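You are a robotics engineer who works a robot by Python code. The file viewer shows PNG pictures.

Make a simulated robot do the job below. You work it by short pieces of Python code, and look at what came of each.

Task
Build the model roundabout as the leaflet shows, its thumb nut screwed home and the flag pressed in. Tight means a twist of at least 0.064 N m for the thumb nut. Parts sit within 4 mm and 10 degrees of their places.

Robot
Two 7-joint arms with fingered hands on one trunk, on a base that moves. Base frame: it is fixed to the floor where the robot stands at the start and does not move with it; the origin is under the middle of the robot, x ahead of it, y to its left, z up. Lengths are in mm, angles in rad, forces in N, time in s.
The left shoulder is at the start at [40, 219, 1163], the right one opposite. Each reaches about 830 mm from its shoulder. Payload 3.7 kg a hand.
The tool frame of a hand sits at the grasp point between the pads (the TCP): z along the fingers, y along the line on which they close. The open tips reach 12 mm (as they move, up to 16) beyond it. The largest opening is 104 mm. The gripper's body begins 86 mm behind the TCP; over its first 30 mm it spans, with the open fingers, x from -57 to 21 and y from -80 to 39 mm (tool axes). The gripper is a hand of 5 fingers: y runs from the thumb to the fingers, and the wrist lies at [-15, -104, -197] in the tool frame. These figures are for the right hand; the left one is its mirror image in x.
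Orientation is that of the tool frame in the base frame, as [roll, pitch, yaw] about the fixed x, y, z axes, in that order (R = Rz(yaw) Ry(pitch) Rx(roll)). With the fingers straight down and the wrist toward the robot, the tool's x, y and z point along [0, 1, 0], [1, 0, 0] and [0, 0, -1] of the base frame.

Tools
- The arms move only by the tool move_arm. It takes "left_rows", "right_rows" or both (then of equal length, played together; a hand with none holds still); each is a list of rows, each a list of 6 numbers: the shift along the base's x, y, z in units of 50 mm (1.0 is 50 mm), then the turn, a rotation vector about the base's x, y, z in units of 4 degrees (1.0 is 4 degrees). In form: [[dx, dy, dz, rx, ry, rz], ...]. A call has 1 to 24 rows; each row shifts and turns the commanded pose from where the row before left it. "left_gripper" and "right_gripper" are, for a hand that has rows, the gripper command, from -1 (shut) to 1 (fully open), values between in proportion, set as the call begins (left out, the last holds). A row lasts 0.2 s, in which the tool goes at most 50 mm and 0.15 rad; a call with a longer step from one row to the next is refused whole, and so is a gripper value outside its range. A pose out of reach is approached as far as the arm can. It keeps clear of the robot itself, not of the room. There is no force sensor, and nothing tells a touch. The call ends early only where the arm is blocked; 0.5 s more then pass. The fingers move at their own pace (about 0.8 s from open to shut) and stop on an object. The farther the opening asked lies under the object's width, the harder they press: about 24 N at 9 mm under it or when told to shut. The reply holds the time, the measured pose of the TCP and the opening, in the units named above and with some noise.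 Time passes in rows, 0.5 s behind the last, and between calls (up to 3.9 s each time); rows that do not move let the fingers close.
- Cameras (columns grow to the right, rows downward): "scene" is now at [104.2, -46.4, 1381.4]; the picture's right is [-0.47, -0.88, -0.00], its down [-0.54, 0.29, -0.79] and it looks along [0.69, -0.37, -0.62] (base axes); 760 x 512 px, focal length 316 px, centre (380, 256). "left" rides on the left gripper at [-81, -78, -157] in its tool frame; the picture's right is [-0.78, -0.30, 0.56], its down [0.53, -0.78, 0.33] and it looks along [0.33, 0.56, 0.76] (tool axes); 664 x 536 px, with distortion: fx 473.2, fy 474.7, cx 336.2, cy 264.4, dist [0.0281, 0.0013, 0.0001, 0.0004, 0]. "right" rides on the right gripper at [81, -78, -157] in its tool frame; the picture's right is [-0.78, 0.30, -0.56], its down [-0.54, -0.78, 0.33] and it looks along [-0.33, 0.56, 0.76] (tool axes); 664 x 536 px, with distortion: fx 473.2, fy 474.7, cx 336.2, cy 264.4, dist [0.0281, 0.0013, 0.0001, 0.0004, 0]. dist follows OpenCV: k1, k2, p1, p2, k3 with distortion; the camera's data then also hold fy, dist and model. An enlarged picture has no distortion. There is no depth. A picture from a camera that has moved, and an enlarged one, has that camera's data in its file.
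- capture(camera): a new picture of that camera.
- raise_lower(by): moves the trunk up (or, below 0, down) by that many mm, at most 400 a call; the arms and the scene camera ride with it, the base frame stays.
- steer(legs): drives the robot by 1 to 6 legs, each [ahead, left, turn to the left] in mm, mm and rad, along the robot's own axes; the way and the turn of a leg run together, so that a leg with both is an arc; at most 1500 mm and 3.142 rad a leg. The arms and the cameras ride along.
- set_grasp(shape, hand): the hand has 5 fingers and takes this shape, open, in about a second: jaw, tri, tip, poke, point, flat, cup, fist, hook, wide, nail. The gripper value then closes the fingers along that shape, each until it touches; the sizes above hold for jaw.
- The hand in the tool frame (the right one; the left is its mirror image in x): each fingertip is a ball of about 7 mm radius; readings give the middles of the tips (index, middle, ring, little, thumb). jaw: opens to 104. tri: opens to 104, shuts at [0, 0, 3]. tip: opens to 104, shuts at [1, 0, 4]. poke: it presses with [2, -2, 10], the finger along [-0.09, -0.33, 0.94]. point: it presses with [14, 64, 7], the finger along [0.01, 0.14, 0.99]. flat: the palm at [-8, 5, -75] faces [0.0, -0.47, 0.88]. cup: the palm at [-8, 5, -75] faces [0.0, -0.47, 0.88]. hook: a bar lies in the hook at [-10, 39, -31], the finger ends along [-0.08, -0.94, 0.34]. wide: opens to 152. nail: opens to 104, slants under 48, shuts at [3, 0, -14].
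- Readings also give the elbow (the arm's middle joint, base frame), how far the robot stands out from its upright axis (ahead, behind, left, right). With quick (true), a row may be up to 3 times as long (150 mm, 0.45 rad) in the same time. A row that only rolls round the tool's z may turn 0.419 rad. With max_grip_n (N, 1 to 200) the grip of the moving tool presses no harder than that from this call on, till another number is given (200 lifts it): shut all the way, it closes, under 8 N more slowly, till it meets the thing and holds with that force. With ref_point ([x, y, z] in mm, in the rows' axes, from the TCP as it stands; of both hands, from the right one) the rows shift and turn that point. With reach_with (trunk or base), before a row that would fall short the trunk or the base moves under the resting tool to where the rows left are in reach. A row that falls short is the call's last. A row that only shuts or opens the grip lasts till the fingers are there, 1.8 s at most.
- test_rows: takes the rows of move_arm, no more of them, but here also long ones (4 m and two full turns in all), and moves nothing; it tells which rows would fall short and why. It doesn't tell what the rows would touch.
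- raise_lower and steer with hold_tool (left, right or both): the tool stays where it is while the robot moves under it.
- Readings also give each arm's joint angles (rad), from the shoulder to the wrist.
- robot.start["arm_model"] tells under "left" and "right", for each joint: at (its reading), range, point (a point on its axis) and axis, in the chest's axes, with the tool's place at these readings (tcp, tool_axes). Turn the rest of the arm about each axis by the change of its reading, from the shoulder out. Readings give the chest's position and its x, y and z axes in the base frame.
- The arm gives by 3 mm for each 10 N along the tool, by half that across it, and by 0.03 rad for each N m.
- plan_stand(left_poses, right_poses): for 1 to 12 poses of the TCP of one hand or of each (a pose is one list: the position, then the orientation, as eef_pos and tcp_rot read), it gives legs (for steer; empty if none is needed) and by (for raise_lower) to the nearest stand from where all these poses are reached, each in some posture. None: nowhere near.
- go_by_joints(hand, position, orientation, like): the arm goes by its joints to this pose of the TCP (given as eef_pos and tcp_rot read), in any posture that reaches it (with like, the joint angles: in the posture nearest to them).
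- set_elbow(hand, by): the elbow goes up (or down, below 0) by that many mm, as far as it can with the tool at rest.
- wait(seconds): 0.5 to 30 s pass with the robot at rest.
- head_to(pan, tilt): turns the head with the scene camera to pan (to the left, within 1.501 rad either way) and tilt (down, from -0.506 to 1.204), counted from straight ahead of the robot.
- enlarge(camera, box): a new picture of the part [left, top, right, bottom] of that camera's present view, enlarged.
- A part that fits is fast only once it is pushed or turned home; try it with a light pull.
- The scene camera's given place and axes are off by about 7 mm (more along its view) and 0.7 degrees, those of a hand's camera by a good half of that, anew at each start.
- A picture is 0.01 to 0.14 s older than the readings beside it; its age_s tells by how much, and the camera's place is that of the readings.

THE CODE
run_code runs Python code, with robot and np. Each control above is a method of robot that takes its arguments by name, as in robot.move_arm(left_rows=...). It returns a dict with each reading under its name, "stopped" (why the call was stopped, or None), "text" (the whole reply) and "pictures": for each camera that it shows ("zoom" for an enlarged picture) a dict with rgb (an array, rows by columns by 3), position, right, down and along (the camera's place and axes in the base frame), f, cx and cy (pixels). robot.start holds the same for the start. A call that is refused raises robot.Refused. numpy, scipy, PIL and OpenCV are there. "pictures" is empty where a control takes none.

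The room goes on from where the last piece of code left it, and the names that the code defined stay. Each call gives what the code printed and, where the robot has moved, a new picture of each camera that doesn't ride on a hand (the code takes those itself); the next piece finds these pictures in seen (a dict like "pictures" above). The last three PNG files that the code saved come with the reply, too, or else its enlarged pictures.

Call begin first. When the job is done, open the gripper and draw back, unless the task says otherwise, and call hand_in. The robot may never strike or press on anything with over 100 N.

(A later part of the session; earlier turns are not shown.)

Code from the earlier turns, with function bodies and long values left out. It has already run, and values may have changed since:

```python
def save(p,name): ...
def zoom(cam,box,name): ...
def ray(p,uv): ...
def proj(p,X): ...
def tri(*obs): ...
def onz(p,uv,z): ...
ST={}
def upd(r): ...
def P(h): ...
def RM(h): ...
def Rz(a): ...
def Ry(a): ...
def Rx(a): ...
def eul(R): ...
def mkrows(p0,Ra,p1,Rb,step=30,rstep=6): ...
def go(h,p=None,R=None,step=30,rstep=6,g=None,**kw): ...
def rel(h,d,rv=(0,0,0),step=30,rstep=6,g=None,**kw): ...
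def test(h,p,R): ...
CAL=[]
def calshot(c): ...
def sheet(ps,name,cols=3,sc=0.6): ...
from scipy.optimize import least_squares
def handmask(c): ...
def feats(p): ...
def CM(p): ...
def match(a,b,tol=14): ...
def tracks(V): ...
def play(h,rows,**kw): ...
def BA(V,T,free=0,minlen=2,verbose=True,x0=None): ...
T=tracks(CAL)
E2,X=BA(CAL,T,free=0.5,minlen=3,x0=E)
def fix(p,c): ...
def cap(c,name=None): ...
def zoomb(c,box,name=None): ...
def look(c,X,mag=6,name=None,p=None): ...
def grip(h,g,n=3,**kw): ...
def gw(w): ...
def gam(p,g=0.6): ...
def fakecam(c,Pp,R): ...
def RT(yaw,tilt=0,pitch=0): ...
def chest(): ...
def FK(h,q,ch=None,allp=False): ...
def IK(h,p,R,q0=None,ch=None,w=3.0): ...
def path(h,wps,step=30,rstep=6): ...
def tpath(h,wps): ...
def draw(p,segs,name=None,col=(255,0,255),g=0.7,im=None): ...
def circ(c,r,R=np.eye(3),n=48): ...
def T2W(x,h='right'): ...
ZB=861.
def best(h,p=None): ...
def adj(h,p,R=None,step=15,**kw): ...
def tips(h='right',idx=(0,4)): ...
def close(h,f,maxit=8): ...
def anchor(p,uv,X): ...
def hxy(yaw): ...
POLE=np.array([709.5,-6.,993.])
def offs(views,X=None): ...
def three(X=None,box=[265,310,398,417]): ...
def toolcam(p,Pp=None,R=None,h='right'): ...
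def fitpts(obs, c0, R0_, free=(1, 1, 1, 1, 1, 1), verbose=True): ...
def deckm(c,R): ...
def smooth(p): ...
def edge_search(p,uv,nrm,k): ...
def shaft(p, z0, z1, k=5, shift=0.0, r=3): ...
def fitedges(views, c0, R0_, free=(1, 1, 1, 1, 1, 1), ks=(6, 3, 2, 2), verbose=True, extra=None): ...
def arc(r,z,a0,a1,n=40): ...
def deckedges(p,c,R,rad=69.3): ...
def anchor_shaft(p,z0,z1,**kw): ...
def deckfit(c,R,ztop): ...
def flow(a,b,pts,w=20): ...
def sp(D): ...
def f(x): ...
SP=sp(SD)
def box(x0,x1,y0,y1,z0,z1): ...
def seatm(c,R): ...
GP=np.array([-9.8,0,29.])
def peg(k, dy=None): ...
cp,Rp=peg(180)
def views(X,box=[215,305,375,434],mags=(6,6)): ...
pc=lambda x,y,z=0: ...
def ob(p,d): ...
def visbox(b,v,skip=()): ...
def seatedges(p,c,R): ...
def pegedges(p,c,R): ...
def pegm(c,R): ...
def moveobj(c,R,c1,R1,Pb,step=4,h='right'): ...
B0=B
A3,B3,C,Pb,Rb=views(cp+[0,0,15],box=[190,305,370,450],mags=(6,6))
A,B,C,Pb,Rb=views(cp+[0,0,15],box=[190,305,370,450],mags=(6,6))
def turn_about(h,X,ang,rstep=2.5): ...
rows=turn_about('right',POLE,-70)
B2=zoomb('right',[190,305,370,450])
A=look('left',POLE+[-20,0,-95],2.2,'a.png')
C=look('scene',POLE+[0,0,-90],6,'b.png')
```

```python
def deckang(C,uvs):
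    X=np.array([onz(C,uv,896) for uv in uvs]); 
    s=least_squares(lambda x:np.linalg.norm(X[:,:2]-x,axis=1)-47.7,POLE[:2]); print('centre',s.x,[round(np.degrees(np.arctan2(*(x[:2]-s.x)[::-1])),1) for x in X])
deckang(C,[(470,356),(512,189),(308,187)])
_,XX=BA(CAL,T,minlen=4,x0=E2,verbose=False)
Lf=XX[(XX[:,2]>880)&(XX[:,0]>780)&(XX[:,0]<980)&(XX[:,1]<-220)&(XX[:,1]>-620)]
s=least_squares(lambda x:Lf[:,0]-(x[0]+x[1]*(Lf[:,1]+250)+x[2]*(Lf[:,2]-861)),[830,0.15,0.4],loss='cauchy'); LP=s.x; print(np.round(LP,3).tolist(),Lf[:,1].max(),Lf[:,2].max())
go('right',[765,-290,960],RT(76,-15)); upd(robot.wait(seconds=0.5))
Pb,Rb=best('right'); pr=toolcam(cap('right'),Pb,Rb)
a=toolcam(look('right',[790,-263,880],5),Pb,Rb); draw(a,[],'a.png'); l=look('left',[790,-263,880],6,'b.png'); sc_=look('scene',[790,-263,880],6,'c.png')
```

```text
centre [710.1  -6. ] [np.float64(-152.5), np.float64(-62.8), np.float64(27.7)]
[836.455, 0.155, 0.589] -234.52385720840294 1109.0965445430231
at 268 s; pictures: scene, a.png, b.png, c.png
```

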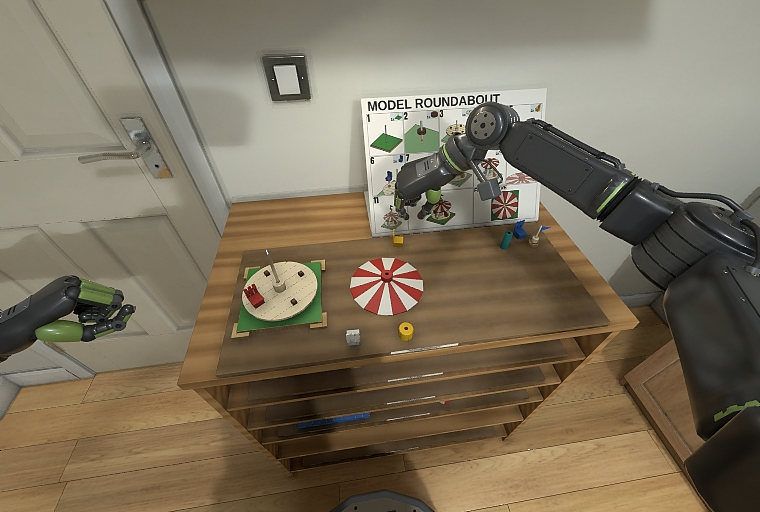

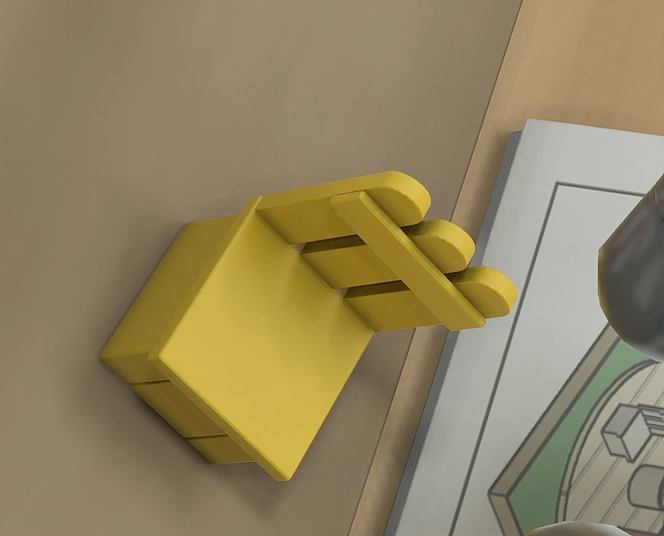

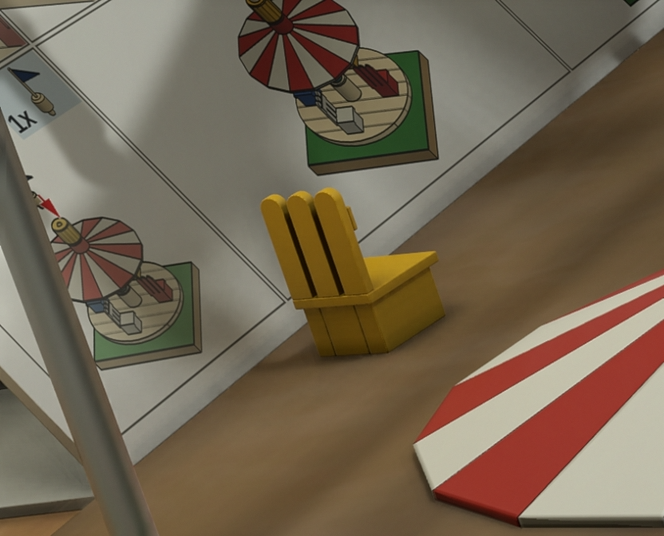

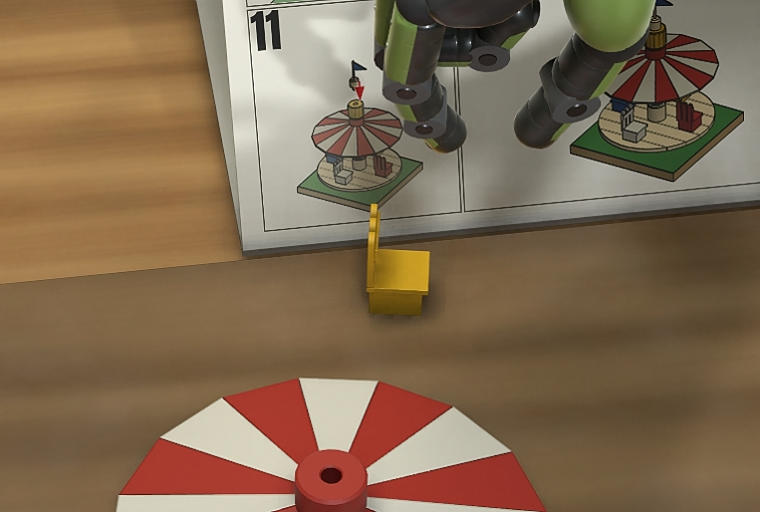

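```python
DY=-62.5
c,R=fitpts(ob(a,{'fr-':(187,223),'ff-':(99,357),'ff+':(210,463),'pf-':(158,357),'pf+':(290,479),'j-':(256,210),'j+':(374,332),'pb-':(263,196),'b-':(364,194),'b+':(485,322)}),[790,-263,ZB],Rz(-104),free=(1,1,0,0,0,1))
fitpts(ob(l,{'fr-':(388,351),'fr+':(320,355),'ff-':(444,315),'pf-':(436,251)}),[790,-263,ZB],Rz(-104),free=(1,1,0,0,0,1))
fitpts(ob(sc_,{'fr-':(370,313),'ff-':(421,314),'pf-':(429,291),'pf+':(429,251)}),[790,-263,ZB],Rz(-104),free=(1,1,0,0,0,1))
def yawof(R): return np.degrees(np.arctan2(R[1,0],R[0,0]))
TIP=np.array([0.6,-0.5,3.5])
def approach_seat(c,R,psi,tl,dz=14):
    Rg=RT(psi,tl); tgt=c+R@GP-Rg@TIP
    adj('right',tgt+[0,0,32],Rg,step=12); adj('right',tgt+[0,0,dz],Rg,step=6); upd(robot.wait(seconds=0.5))
    Pb,Rb=best('right'); a=toolcam(zoomb('right',[205,295,395,448]),Pb,Rb)
    return a,Pb,Rb
psi=yawof(R)+180
a,Pb,Rb=approach_seat(c,R,psi,-15,dz=19); draw(a,seatm(c,R),'a.png');
```

```text
centre [ 789.1 -269.5  861. ] tilt(x,y deg of up) [0. 0.] yaw -111.5 res mm [0.3, 0.1, 0.75, 0.25, 0.15, 0.37, 0.2, 0.27, 0.36, 0.24]
centre [ 787.  -269.2  861. ] tilt(x,y deg of up) [0. 0.] yaw -110.9 res mm [0.1, 0.39, 0.63, 0.17]
centre [ 787.3 -269.1  861. ] tilt(x,y deg of up) [0. 0.] yaw -110.0 res mm [0.18, 0.51, 0.29, 0.09]
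at 271 s; pictures: scene, a.png
```

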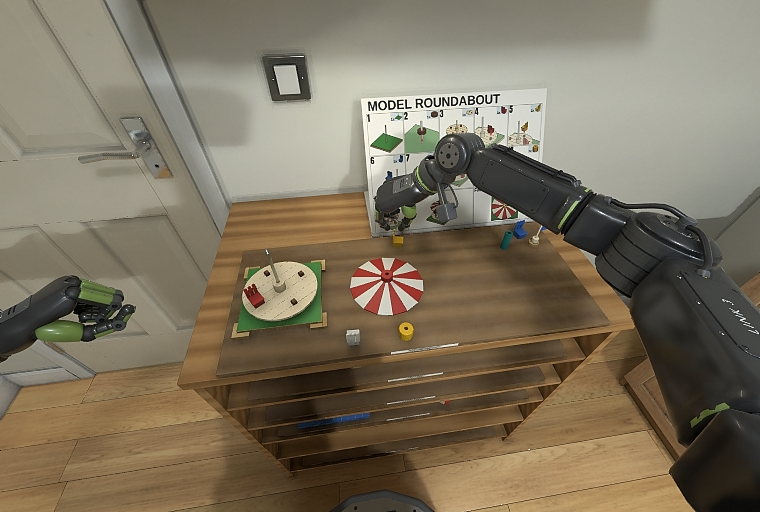

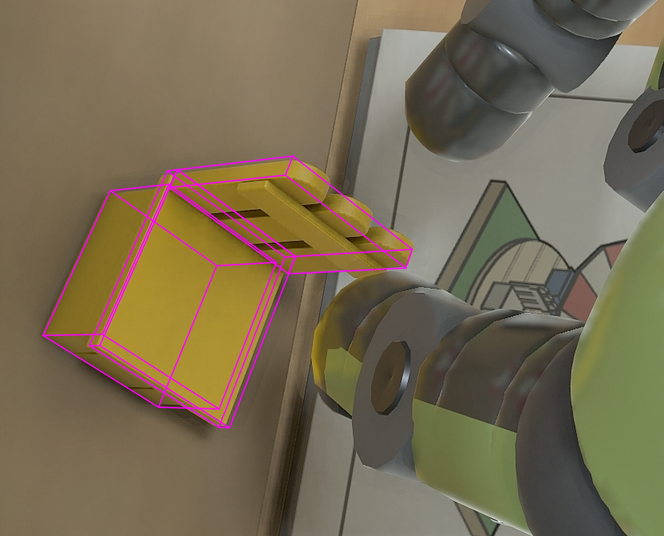

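```python
GP=np.array([-9.8,0,28.])
c,R=fitedges([(a,seatedges(a,c,R))],c,R,free=(1,1,0,0,0,1),ks=(4,3,2))
d=c+R@GP-(Pb+Rb@TIP); print(d)
rel('right',[d[0],d[1],-3],step=3); rel('right',[0,0,d[2]+3],step=4); upd(robot.wait(seconds=0.5))
b0=zoomb('right',[215,305,375,434])
close('right',8)
b=zoomb('right',[215,305,375,434])
rel('right',[0,0,6],step=2); upd(robot.wait(seconds=1))
b2=zoomb('right',[215,305,375,434]); print(ST['right_fingertips'])
sheet([gam(b0),gam(b),gam(b2)],'a.png',3,0.75)
```

```text
centre [ 788.6 -269.5  861. ] tilt [0. 0.] yaw -111.2 inl 0.76 152
[ -0.6  -0.5 -19.5]
grip 0.0 tips [2.2, 5.7, 4.0] [-7.4, -2.3, -57.2] [0.8, -7.0, 3.0]
[[2.2, 5.7, 4.0], [-7.8, -2.3, -59.5], [-24.4, -5.5, -64.5], [-36.9, -5.6, -70.2], [0.8, -7.0, 3.0]]
at 277 s; pictures: scene, a.png
```

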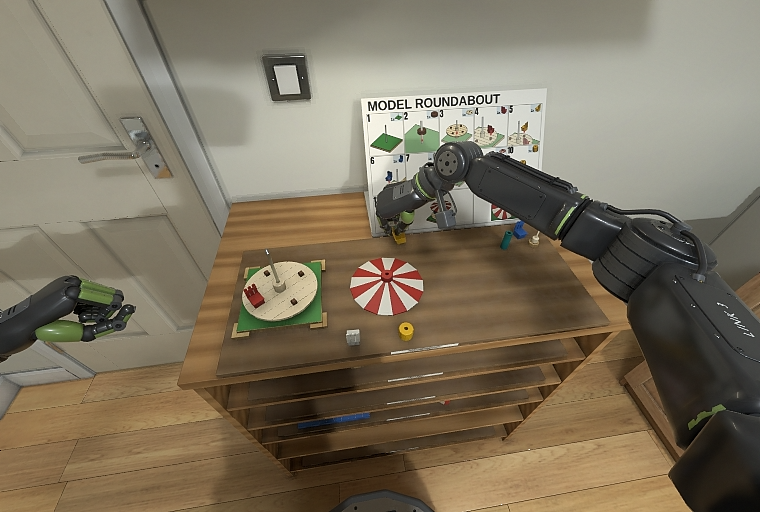

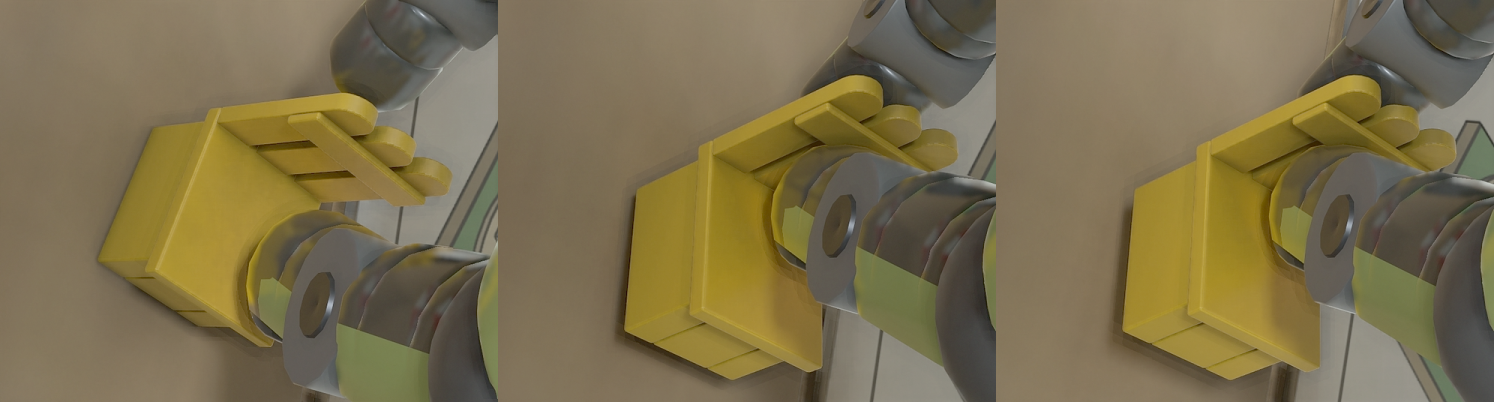

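```python
rel('right',[-25,0,50],step=10)
go('right',[650,-150,985],RT(100,-15),step=20,rstep=3); upd(robot.wait(seconds=1))
Pb,Rb=best('right'); a=toolcam(zoomb('right',[215,305,375,434]),Pb,Rb); draw(a,[],'a.png'); print(ST['right_fingertips'])
```

```text
[[2.2, 5.7, 4.0], [-7.8, -2.3, -59.5], [-24.6, -3.3, -66.1], [-36.9, -5.6, -70.2], [0.8, -6.6, 1.9]]
at 283 s; pictures: scene, a.png
```

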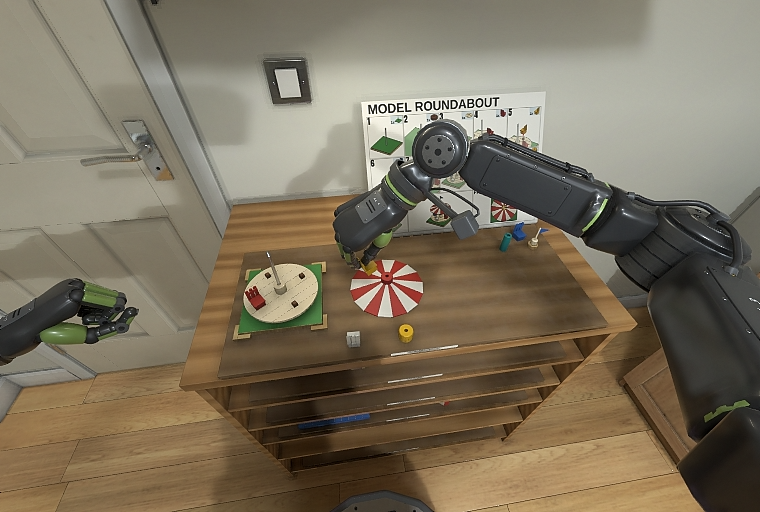

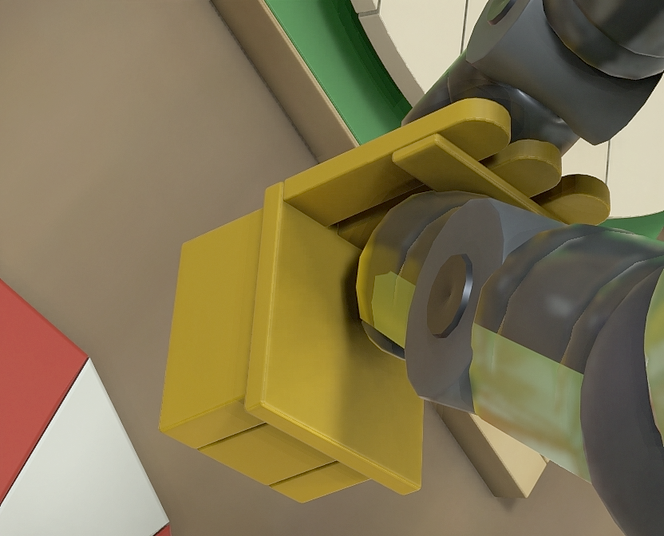

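```python
SP.update({'fr-':(-9.8,-9.8,0),'ff-':(9.8,-9.8,0),'ff+':(9.8,9.8,0),'fr+':(-9.8,9.8,0)})
def seatedges(p,c,R):
    v=R.T@(p['position']-c)
    return visbox((-9.8,9.8,-9.8,9.8,0,10.5),v,('top',))+visbox((-11,11.8,-10.9,10.9,12,13.9),v)
c,R=fitpts(ob(a,{'fr-':(183,243),'ff-':(159,430),'ff+':(302,502),'pf-':(261,402),'pf+':(421,488),'j-':(285,202),'pb-':(284,182),'b-':(435,135)}),Pb+[0,0,-30],Rz(-75))
cT,RTs=Rb.T@(c-Pb),Rb.T@R
def plan_place(k):
    cp,Rp=peg(k); Rh=Rp@RTs.T; Ph=cp-Rh@cT
    print(cp,Ph,'up in tool',np.round(Rh.T@[0,0,1],2).tolist(),'hand y dir',np.degrees(np.arctan2(Rh[1,1],Rh[0,1])))
    print('pole top in tool',Rh.T@(POLE-Ph),'pole mid',Rh.T@(POLE-[0,0,35]-Ph))
    for kk in(0,90,180,270):
        if kk!=k: c2,R2=peg(kk); print(' back top of',kk,Rh.T@(c2+R2@[-10,0,38]-Ph),'front',Rh.T@(c2+R2@[12,0,14]-Ph))
    q,e,m=IK('right',Ph,Rh); print(np.round(q,2).tolist(),e,m)
    return cp,Rp,Ph,Rh
cp,Rp,Ph,Rh=plan_place(270)
```

```text
centre [ 654.1 -168.5  959.1] tilt(x,y deg of up) [-2.8 17.2] yaw -75.1 res mm [0.18, 0.17, 0.2, 0.14, 0.16, 0.45, 0.24, 0.23]
[666.9 -28.2 888. ] [662.9 -20.4 918.7] up in tool [-0.25, 0.31, -0.92] hand y dir 112.917219521455
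pole top in tool [-65.6  18.3 -57.1] pole mid [-56.9   7.5 -25. ]
 back top of 0 [-47.  -48.7 -11.6] front [-62.1 -54.4  16.6]
 back top of 90 [-96.5  -8.2  15.2] front [-87.2   5.2  43.3]
 back top of 180 [-51.1  43.9  20.5] front [-24.1  34.8  36.4]
[1.12, 0.27, -1.15, 1.32, 1.9, -1.15, -1.36] 0.006377752478781086 0.6707108268930513
at 283 s; pictures: none, as the robot has not moved
```

```python
er=np.r_[cp[:2]-POLE[:2],0]/48
go('right',Ph+er*40+[0,0,45],Rh,step=15,rstep=3)
adj('right',Ph+er*6+[0,0,20],Rh,step=6); upd(robot.wait(seconds=1))
A,B,C,Pb,Rb=views(cp+[0,0,20],box=[170,300,380,470],mags=(5,6))
c,R=Pb+Rb@cT,Rb@RTs; print(c-cp)
for p,n in((A,'a.png'),(B,'b.png')): draw(p,seatm(c,R)[:1]+pegm(cp,Rp)[:1],n)
sheet([look('left',POLE-[0,0,20],4),look('scene',POLE-[0,0,20],6)],'c.png',2,0.8)
```

```text
[-5.5 -1.9 18.6]
at 288 s; pictures: scene, a.png, b.png, c.png
```

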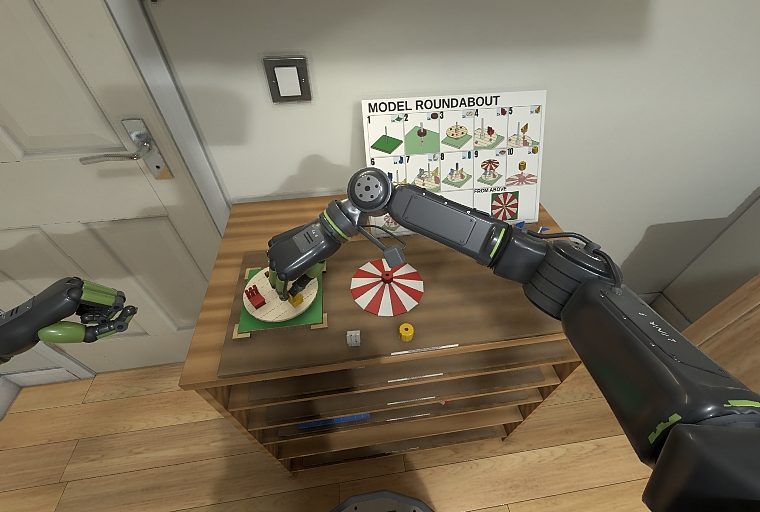

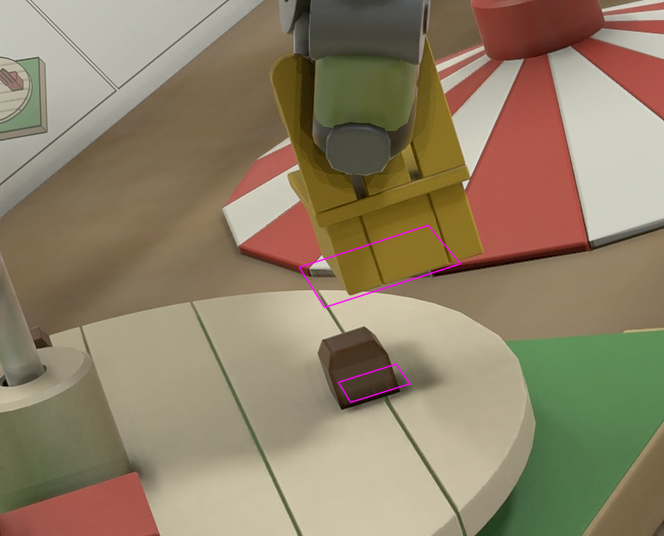

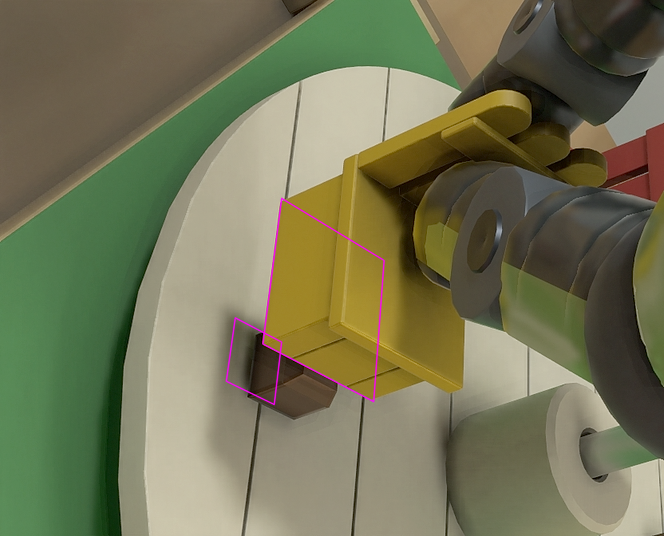

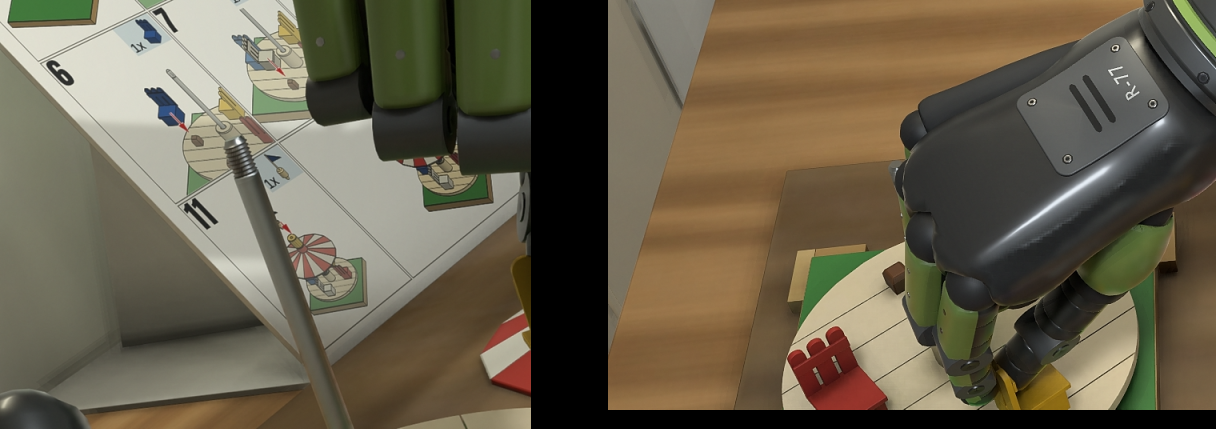

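```python
A2=anchor(A,(400,393),pc(-4.5,-4.5)); B2=anchor(B,(252.5,365.5),pc(0,-4.5))
obs=ob(A2,{'fr-':(484,251),'fr+':(350,294),'pb-':(468,166),'pb+':(316,215),'pf+':(289,174)})+ob(B2,{'fr-':(283,200),'ff-':(263,344),'ff+':(374,401),'pf-':(342,322),'pf+':(463,388),'pb-':(358,156),'b-':(474,119)})
c,R=fitpts(obs,c,R); print(c-cp,yawof(Rp))
moveobj(c,R,cp+[0,0,12],Rp,Pb,step=3); upd(robot.wait(seconds=1))
A,B,C,Pb,Rb=views(cp+[0,0,15],box=[190,305,370,450],mags=(6,6))
c,R=cp+[0,0,12],Rp
for p,n in((A,'a.png'),(B,'b.png')): draw(p,[],n)
look('left',POLE-[0,0,20],4,'c.png');
```

```text
centre [656.7 -33.1 908. ] tilt(x,y deg of up) [-0.4 -0.6] yaw -62.7 res mm [0.12, 0.1, 0.05, 0.18, 0.23, 0.2, 0.21, 0.21, 0.32, 0.55, 0.77, 0.4]
[-10.3  -4.9  20. ] -62.49999999999999
at 291 s; pictures: scene, a.png, b.png, c.png
```

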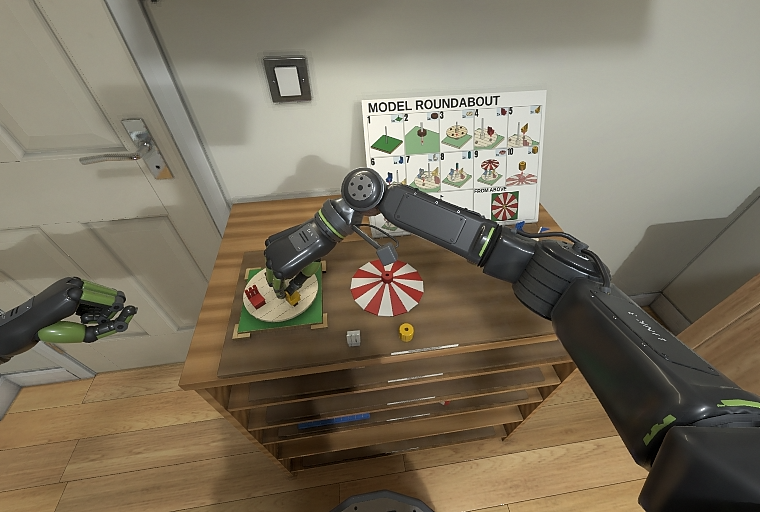

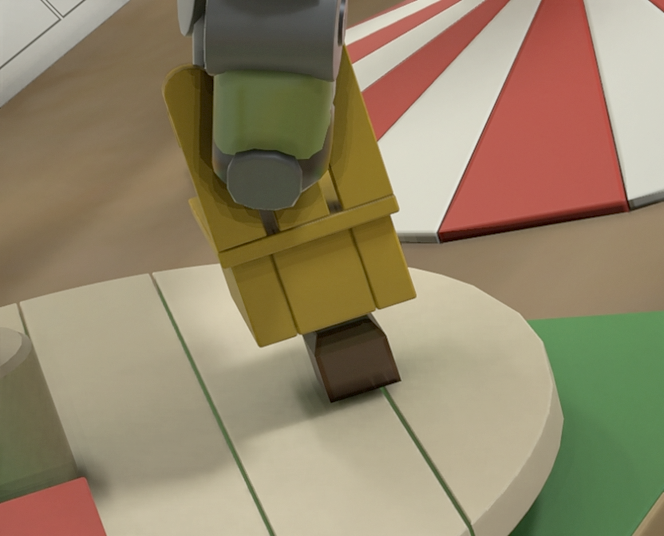

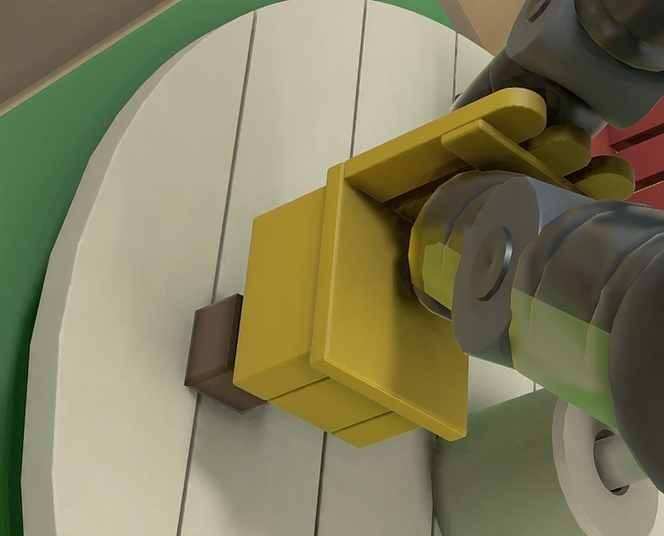

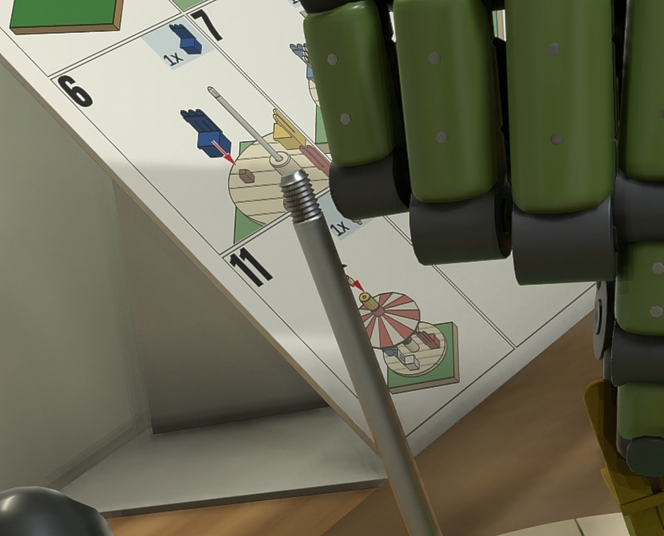

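```python
A2=anchor(A,(401,380),pc(-4.5,-4.5)); B2=anchor(B,(190,348),pc(0,-4.5))
obs=ob(A2,{'fr-':(416,297),'fr+':(260,347),'pb-':(396,196),'pb+':(219,253),'pf+':(189,201)})+ob(B2,{'fr-':(254,217),'ff-':(233,384),'ff+':(360,447),'pf-':(324,358),'pf+':(467,434),'pb-':(343,163),'b-':(481,119)})
c,R=fitpts(obs,c,R); print(c-cp)
c,R=fitedges([(p,seatedges(p,c,R)) for p in(A2,B2)],c,R,ks=(4,3,2)); print(c-cp)
```

```text
centre [667.7 -27.4 900.6] tilt(x,y deg of up) [-0.1  0.2] yaw -62.5 res mm [0.19, 0.12, 0.1, 0.24, 0.11, 0.23, 0.04, 0.41, 0.09, 0.28, 0.49, 0.18]
[ 0.8  0.7 12.6]
centre [667.7 -27.3 900.4] tilt [ 0.1 -0.1] yaw -62.4 inl 0.8 292
[ 0.8  0.9 12.4]
at 291 s; pictures: none, as the robot has not moved
```

```python
B0=B
rel('right',[-0.8,-0.8,-2],step=2); rel('right',[0,0,-6],step=1.5); upd(robot.wait(seconds=0.5))
A1,B1,C,Pb,Rb=views(cp+[0,0,15],box=[190,305,370,450],mags=(6,6))
fl=flow(B0,B1,[(324,358),(343,170)],25); print(fl)
if max(abs(f_[0])+abs(f_[1]) for f_ in fl)<6:
    rel('right',[0,0,-5.5],step=1.5); upd(robot.wait(seconds=0.5))
A,B,C,Pb,Rb=views(cp+[0,0,15],box=[190,305,370,450],mags=(6,6)); print(flow(B0,B,[(324,358),(343,170)],25))
sheet([gam(A1),gam(A),gam(B)],'a.png',3,0.75)
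```

```text
[(0, 0, 0.99), (0, 0, 0.95)]
[(1, 0, 0.97), (1, 0, 0.95)]
at 295 s; pictures: scene, a.png
```

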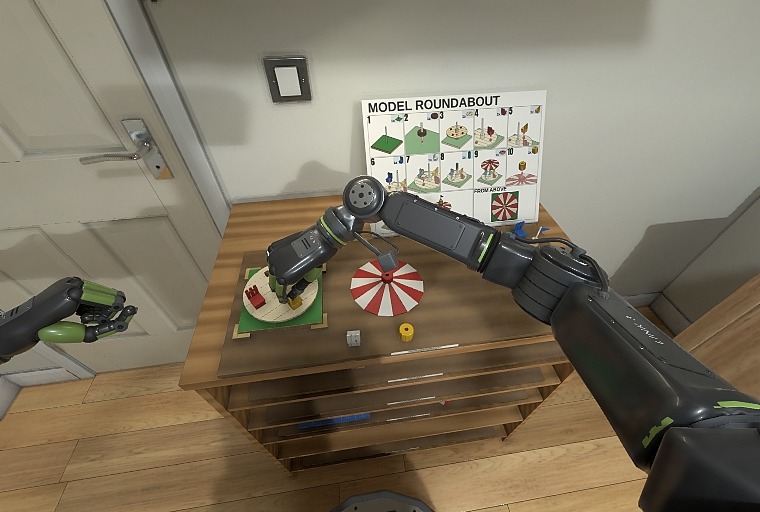

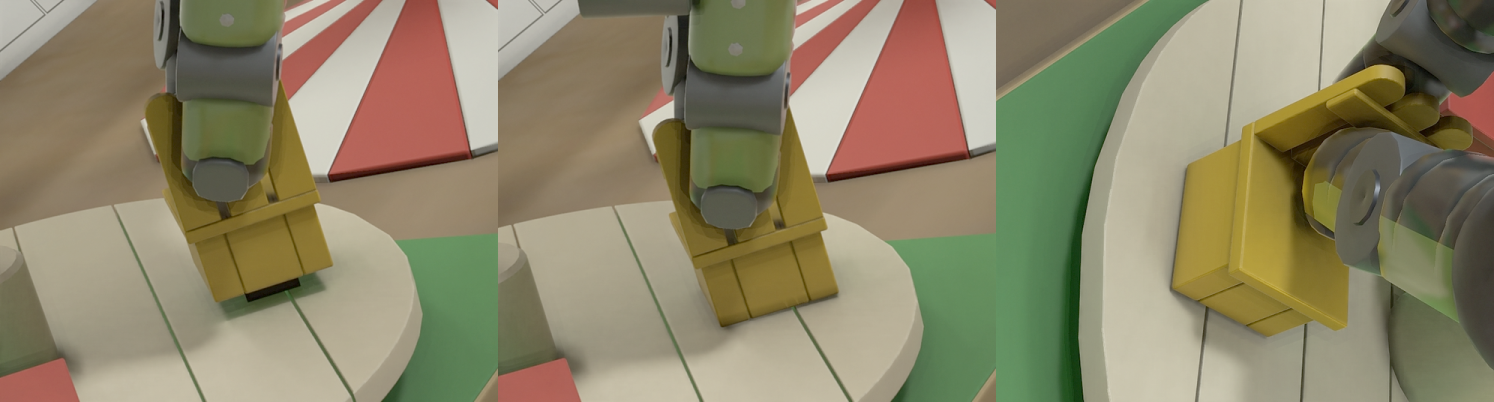

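```python
rel('right',[0,0,-2.5],step=1); rel('right',[0,0,3.5],step=1.5)
grip('right',gw(6),max_grip_n=200)
rel('right',er*2+[0,0,1.5],step=2)
B1=zoomb('right',[190,305,370,450])
go('left',[640,290,990])
rows=turn_about('right',np.array([710,-6,0.]),-100)
print(robot.test_rows(right_rows=turn_about('right',np.array([710,-6,0.]),-100,rstep=5))['text'][:100])
play('right',rows[:16]); upd(robot.wait(seconds=0.5))
B2=zoomb('right',[190,305,370,450]); l=look('left',POLE-[0,0,60],3)
sheet([gam(B1),gam(B2),l],'a.png',3,0.7)
```

```text
every row is in reach
right fingertips at the last pose, as now bent (base frame): [[712.0, 44.0, 91
at 304 s; pictures: scene, a.png
```

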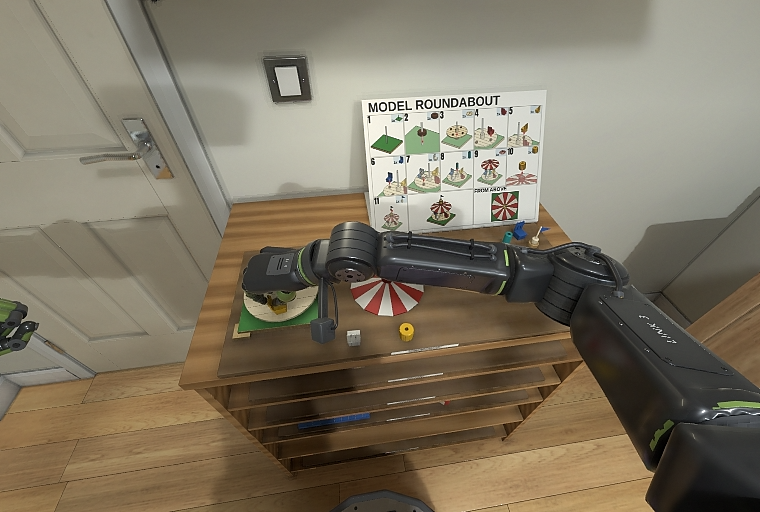

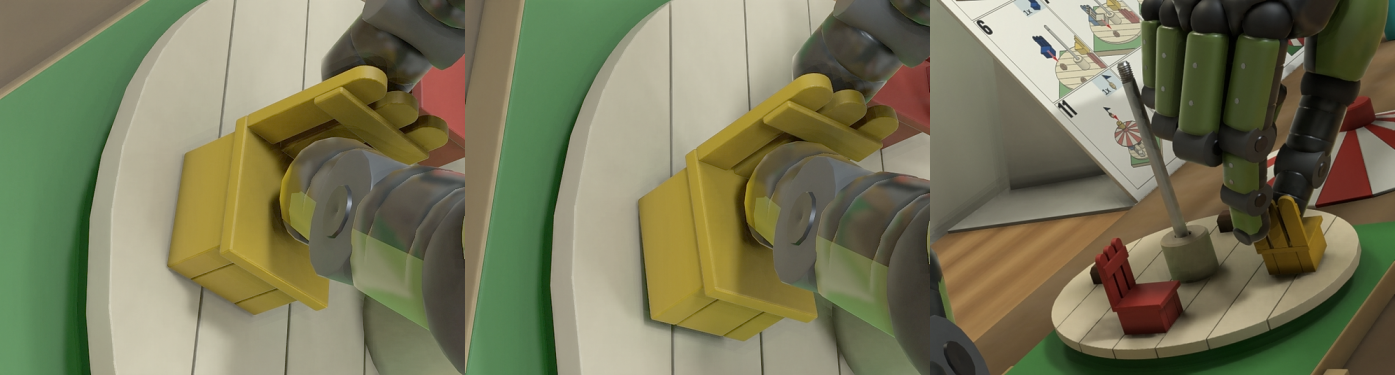

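```python
play('right',rows[16:]); upd(robot.wait(seconds=0.5))
print(ST['right_joint angles'])
grip('right',gw(16))
rel('right',[0,4,25],step=6)
rel('right',[-40,15,55],step=15)
go('right',[600,-150,1020],RT(30,0))
go('right',[690,-530,990],RT(30,-10))
go('left',[655,190,965])
upd(robot.wait(seconds=0.5))
A=look('left',POLE+[-20,0,-95],2.6,'a.png'); C=look('scene',POLE+[0,0,-90],6,'b.png'); cap('right','c.png');
```

```text
[1.154, -0.133, -1.454, 1.539, 0.171, -1.59, 1.119]
go: off by [ 2.6 -2.4  0.2] [0.1 0.2 0.2]
at 322 s; pictures: scene, a.png, b.png, c.png
```

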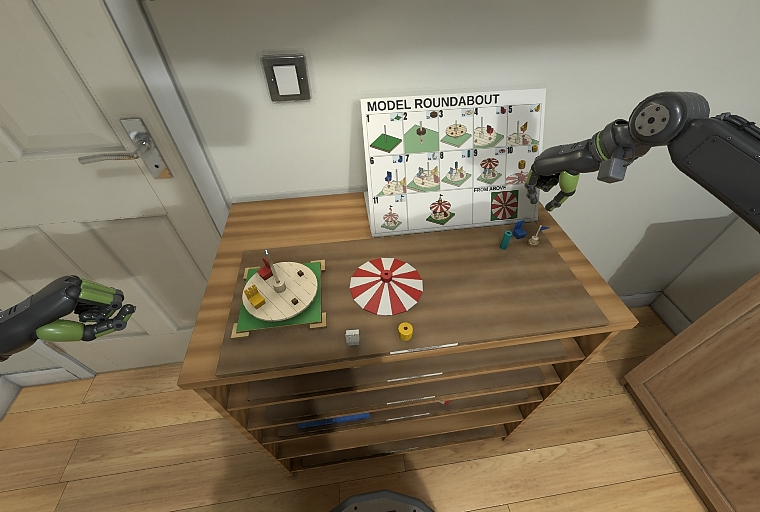

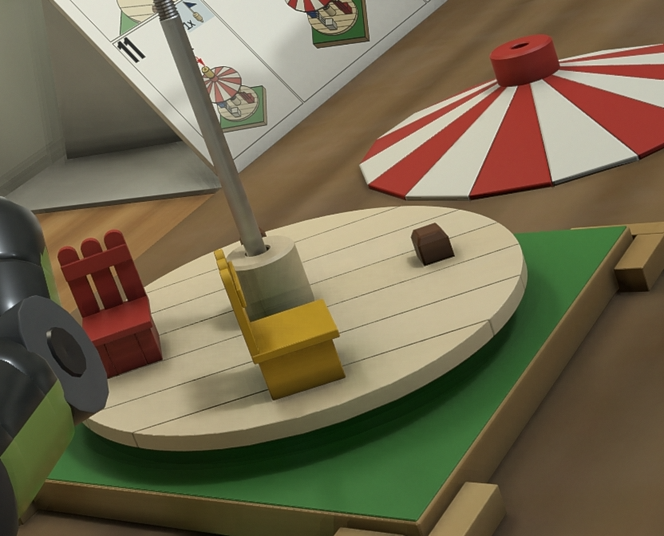

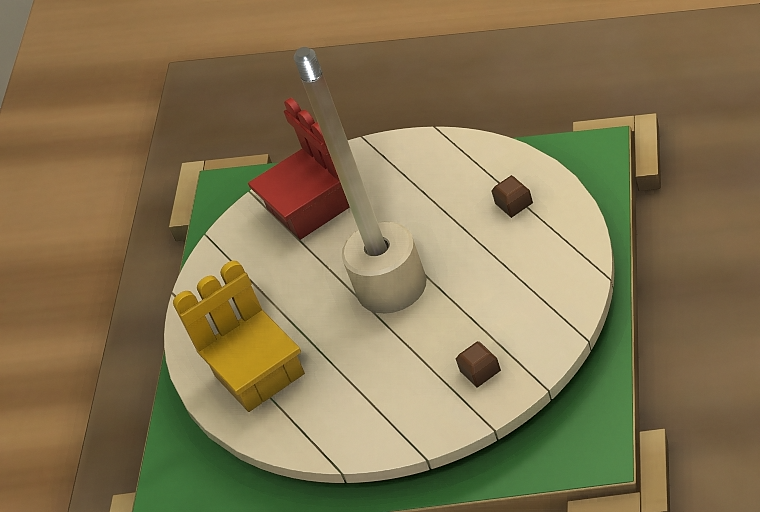

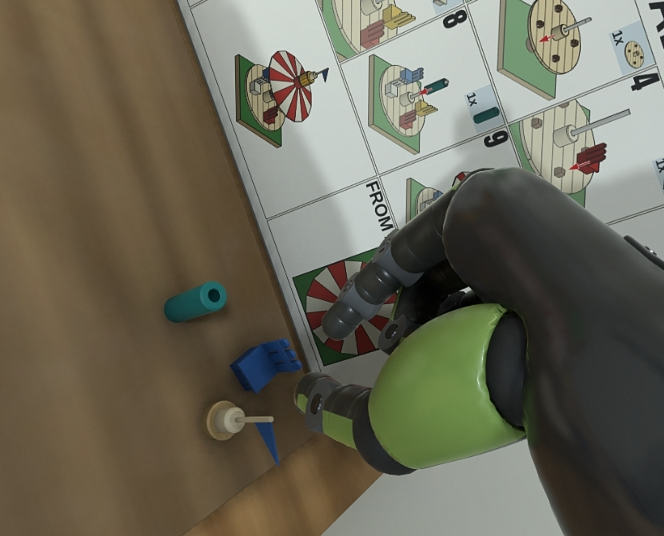

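```python
for uv in((479,356),(513,189)):
    X=onz(C,uv,896); print(np.degrees(np.arctan2(X[1]+6,X[0]-710)),np.linalg.norm(X[:2]-[710,-6]))
Pb,Rb=best('right')
a=toolcam(zoomb('right',[150,270,320,407]),Pb,Rb); draw(a,[],'a.png')
a2=toolcam(zoomb('right',[185,335,355,472]),Pb,Rb); draw(a2,[],'b.png')
sc_=look('scene',[725,-550,885],6,'c.png')
```

```text
-149.5359568961882 48.71847877251356
-61.75598533172198 48.38907125726845
at 322 s; pictures: a.png, b.png, c.png
```

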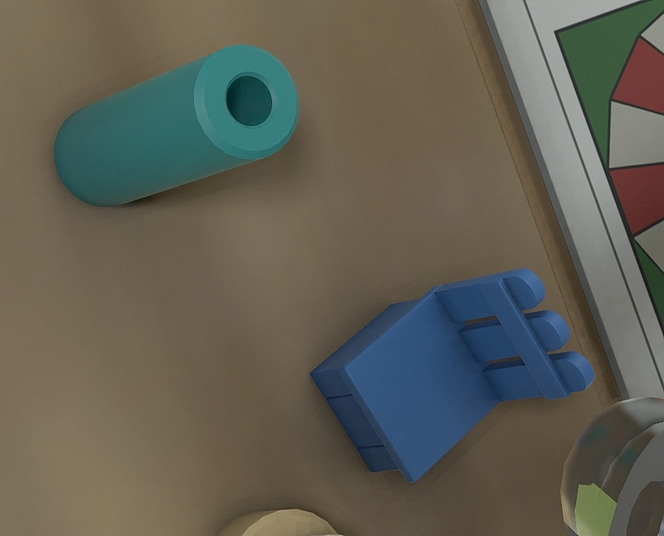

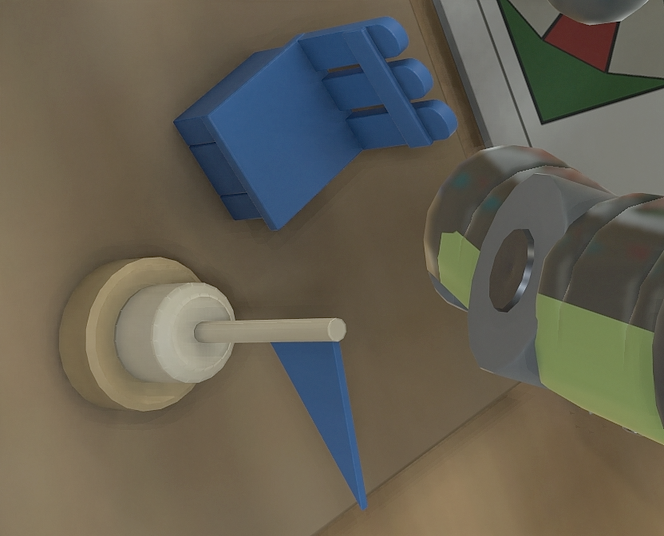

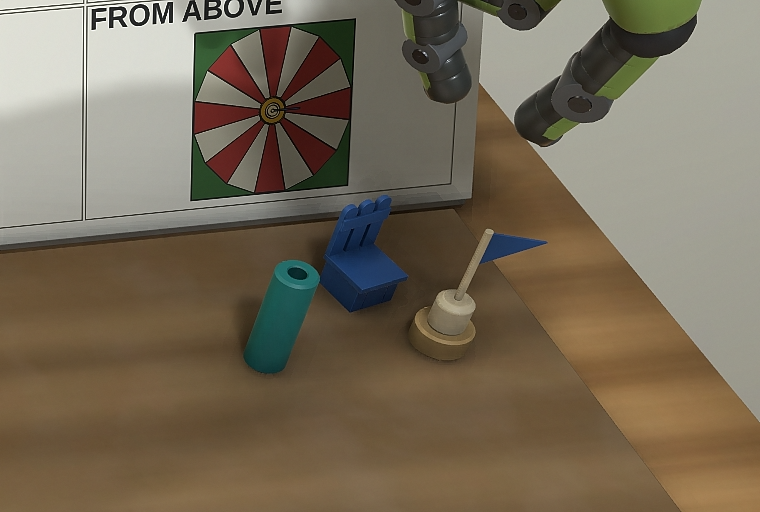

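```python
DY=-150.6
c,R=fitpts(ob(a,{'fr-':(391,305),'ff-':(310,374),'ff+':(370,472),'pf-':(346,369),'pf+':(416,481),'j-':(435,292),'j+':(499,402),'b-':(499,279),'b+':(568,395)}),[735,-555,ZB],Rz(-160),free=(1,1,0,0,0,1))
c2,R2=fitpts(ob(sc_,{'ff-':(352,310),'ff+':(391,299),'pf-':(361,290),'pf+':(407,276),'pb-':(324,261)}),[735,-555,ZB],Rz(-160),free=(1,1,0,0,0,1))
sc2=anchor(sc_,proj(sc_,c2+[0,0,14]),c+[0,0,14])
TUBE,res=tri((a,(249,100)),(sc2,(297,273))); print('tube top',TUBE,res,'dia',np.linalg.norm(onz(a,(246,45),TUBE[2]-1)-onz(a,(246,160),TUBE[2]-1)),'hole',np.linalg.norm(onz(a,(249,76),TUBE[2])-onz(a,(249,127),TUBE[2])))
FT,res=tri((a2,(337,330)),(sc2,(489,232))); print('flag top',FT,res)
FK_,res=tri((a2,(204,332)),(sc2,(458,297))); print('knob top',FK_,res)
FP,res=tri((a2,(365,511)),(sc2,(547,242))); print('flag point',FP,res)
psi=yawof(R)+180; Rg=RT(psi,-15); tgt=c+R@GP-Rg@TIP; print(psi,tgt)
for n,X in(('tube',TUBE),('flag',FT),('knob',FK_),('fp',FP)): print(n,Rg.T@(X-tgt))
for t_ in([8,50,-30],[0,38,-10],[0,22,4],[-50,35,-36],[-30,38,-22],[10,55,-75],[-58,45,-80]):
    X=tgt+Rg@t_; print(t_,X,'leaflet gap',round((LP[0]+LP[1]*(X[1]+250)+LP[2]*(X[2]-861)-X[0])*0.85,1))
```

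```text
centre [ 731.6 -552.1  861. ] tilt(x,y deg of up) [0. 0.] yaw -175.4 res mm [0.36, 0.1, 0.37, 0.41, 0.22, 0.45, 0.09, 0.15, 0.16]
centre [ 731.4 -550.4  861. ] tilt(x,y deg of up) [0. 0.] yaw -172.0 res mm [1.66, 0.42, 1.18, 0.31, 2.24]
tube top [ 707.  -496.3  906. ] [0.2, 0.2] dia 15.884658480307662 hole 7.023484909355117
flag top [ 696.5 -565.4  917.2] [0.1, 0.1]
knob top [ 696.3 -565.1  885.3] [0.0, 0.0]
flag point [ 692.5 -590.7  909.2] [0.0, 0.0]
4.6371481642530625 [ 741.8 -550.9  892.5]
tube [ 51.8 -30.3 -27.8]
flag [-16.7 -46.3 -21. ]
knob [ -8.3 -46.5   9.7]
fp [-38.8 -52.4  -6.9]
[8, 50, -30] [ 790.4 -531.4  919.4] leaflet gap 31.4
[0, 38, -10] [ 779.5 -545.3  902.2] leaflet gap 30.2
[0, 22, 4] [ 763.8 -550.2  888.7] leaflet gap 36.1
[-50, 35, -36] [ 779.8 -586.9  940.3] leaflet gap 43.5
[-30, 38, -22] [ 781.6 -571.1  921.6] leaflet gap 34.7
[10, 55, -75] [ 794.3 -517.5  962.4] leaflet gap 51.4
[-58, 45, -80] [ 789.5 -582.5  984.8] leaflet gap 58.2
at 322 s; pictures: none, as the robot has not moved
```

```python
go('right',tgt+[0,0,65],Rg,g=gw(13),step=15)
a,Pb,Rb=approach_seat(c,R,psi,-15,dz=19); draw(a,seatm(c,R),'a.png'); look('scene',[725,-550,895],6,'b.png');
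```

```text
at 326 s; pictures: scene, a.png, b.png
```

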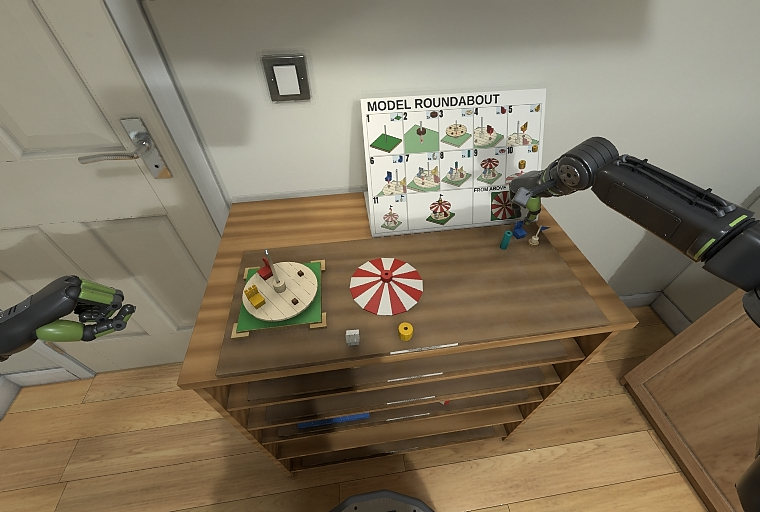

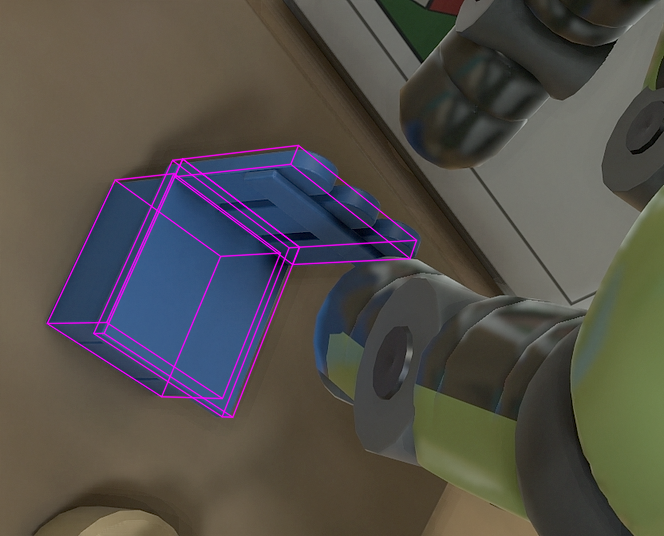

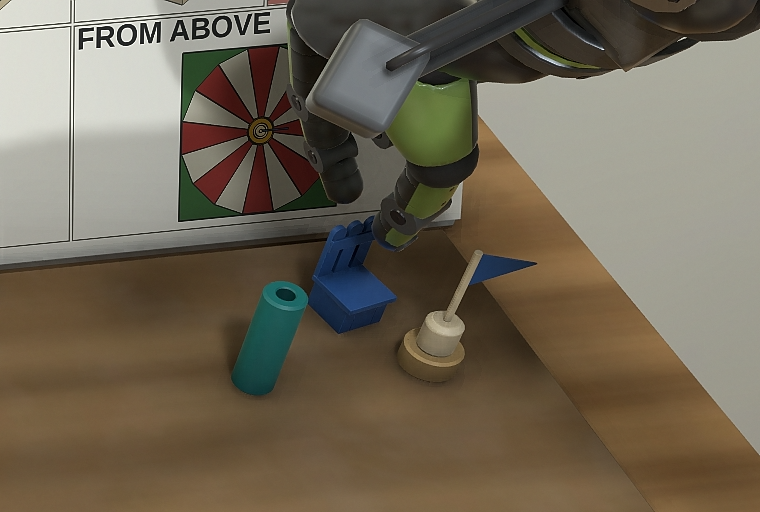

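```python
GP=np.array([-9.8,0,29.5])
d=c+R@GP-(Pb+Rb@TIP); print(d)
rel('right',[d[0],d[1],-3],step=3); rel('right',[0,0,d[2]+3],step=4); upd(robot.wait(seconds=0.5))
b0=zoomb('right',[215,305,375,434]); s0=look('scene',[725,-550,895],6)
close('right',8)
b=zoomb('right',[215,305,375,434])
rel('right',[0,0,6],step=2); upd(robot.wait(seconds=1))
b2=zoomb('right',[215,305,375,434]); print(ST['right_fingertips']); s1=look('scene',[725,-550,895],6)
sheet([gam(b0),gam(b),gam(b2)],'a.png',3,0.75); sheet([s0,s1],'b.png',2,0.8)
```

```text
[  0.6   0.1 -17.4]
grip 0.0 tips [1.7, 2.9, 3.9] [-8.9, -2.5, -58.5] [0.4, -9.8, 3.6]
[[2.6, 4.2, 3.7], [-9.4, -2.2, -57.4], [-24.7, -4.2, -65.7], [-37.3, -4.6, -70.0], [1.0, -10.1, 3.6]]
at 333 s; pictures: scene, a.png, b.png
```

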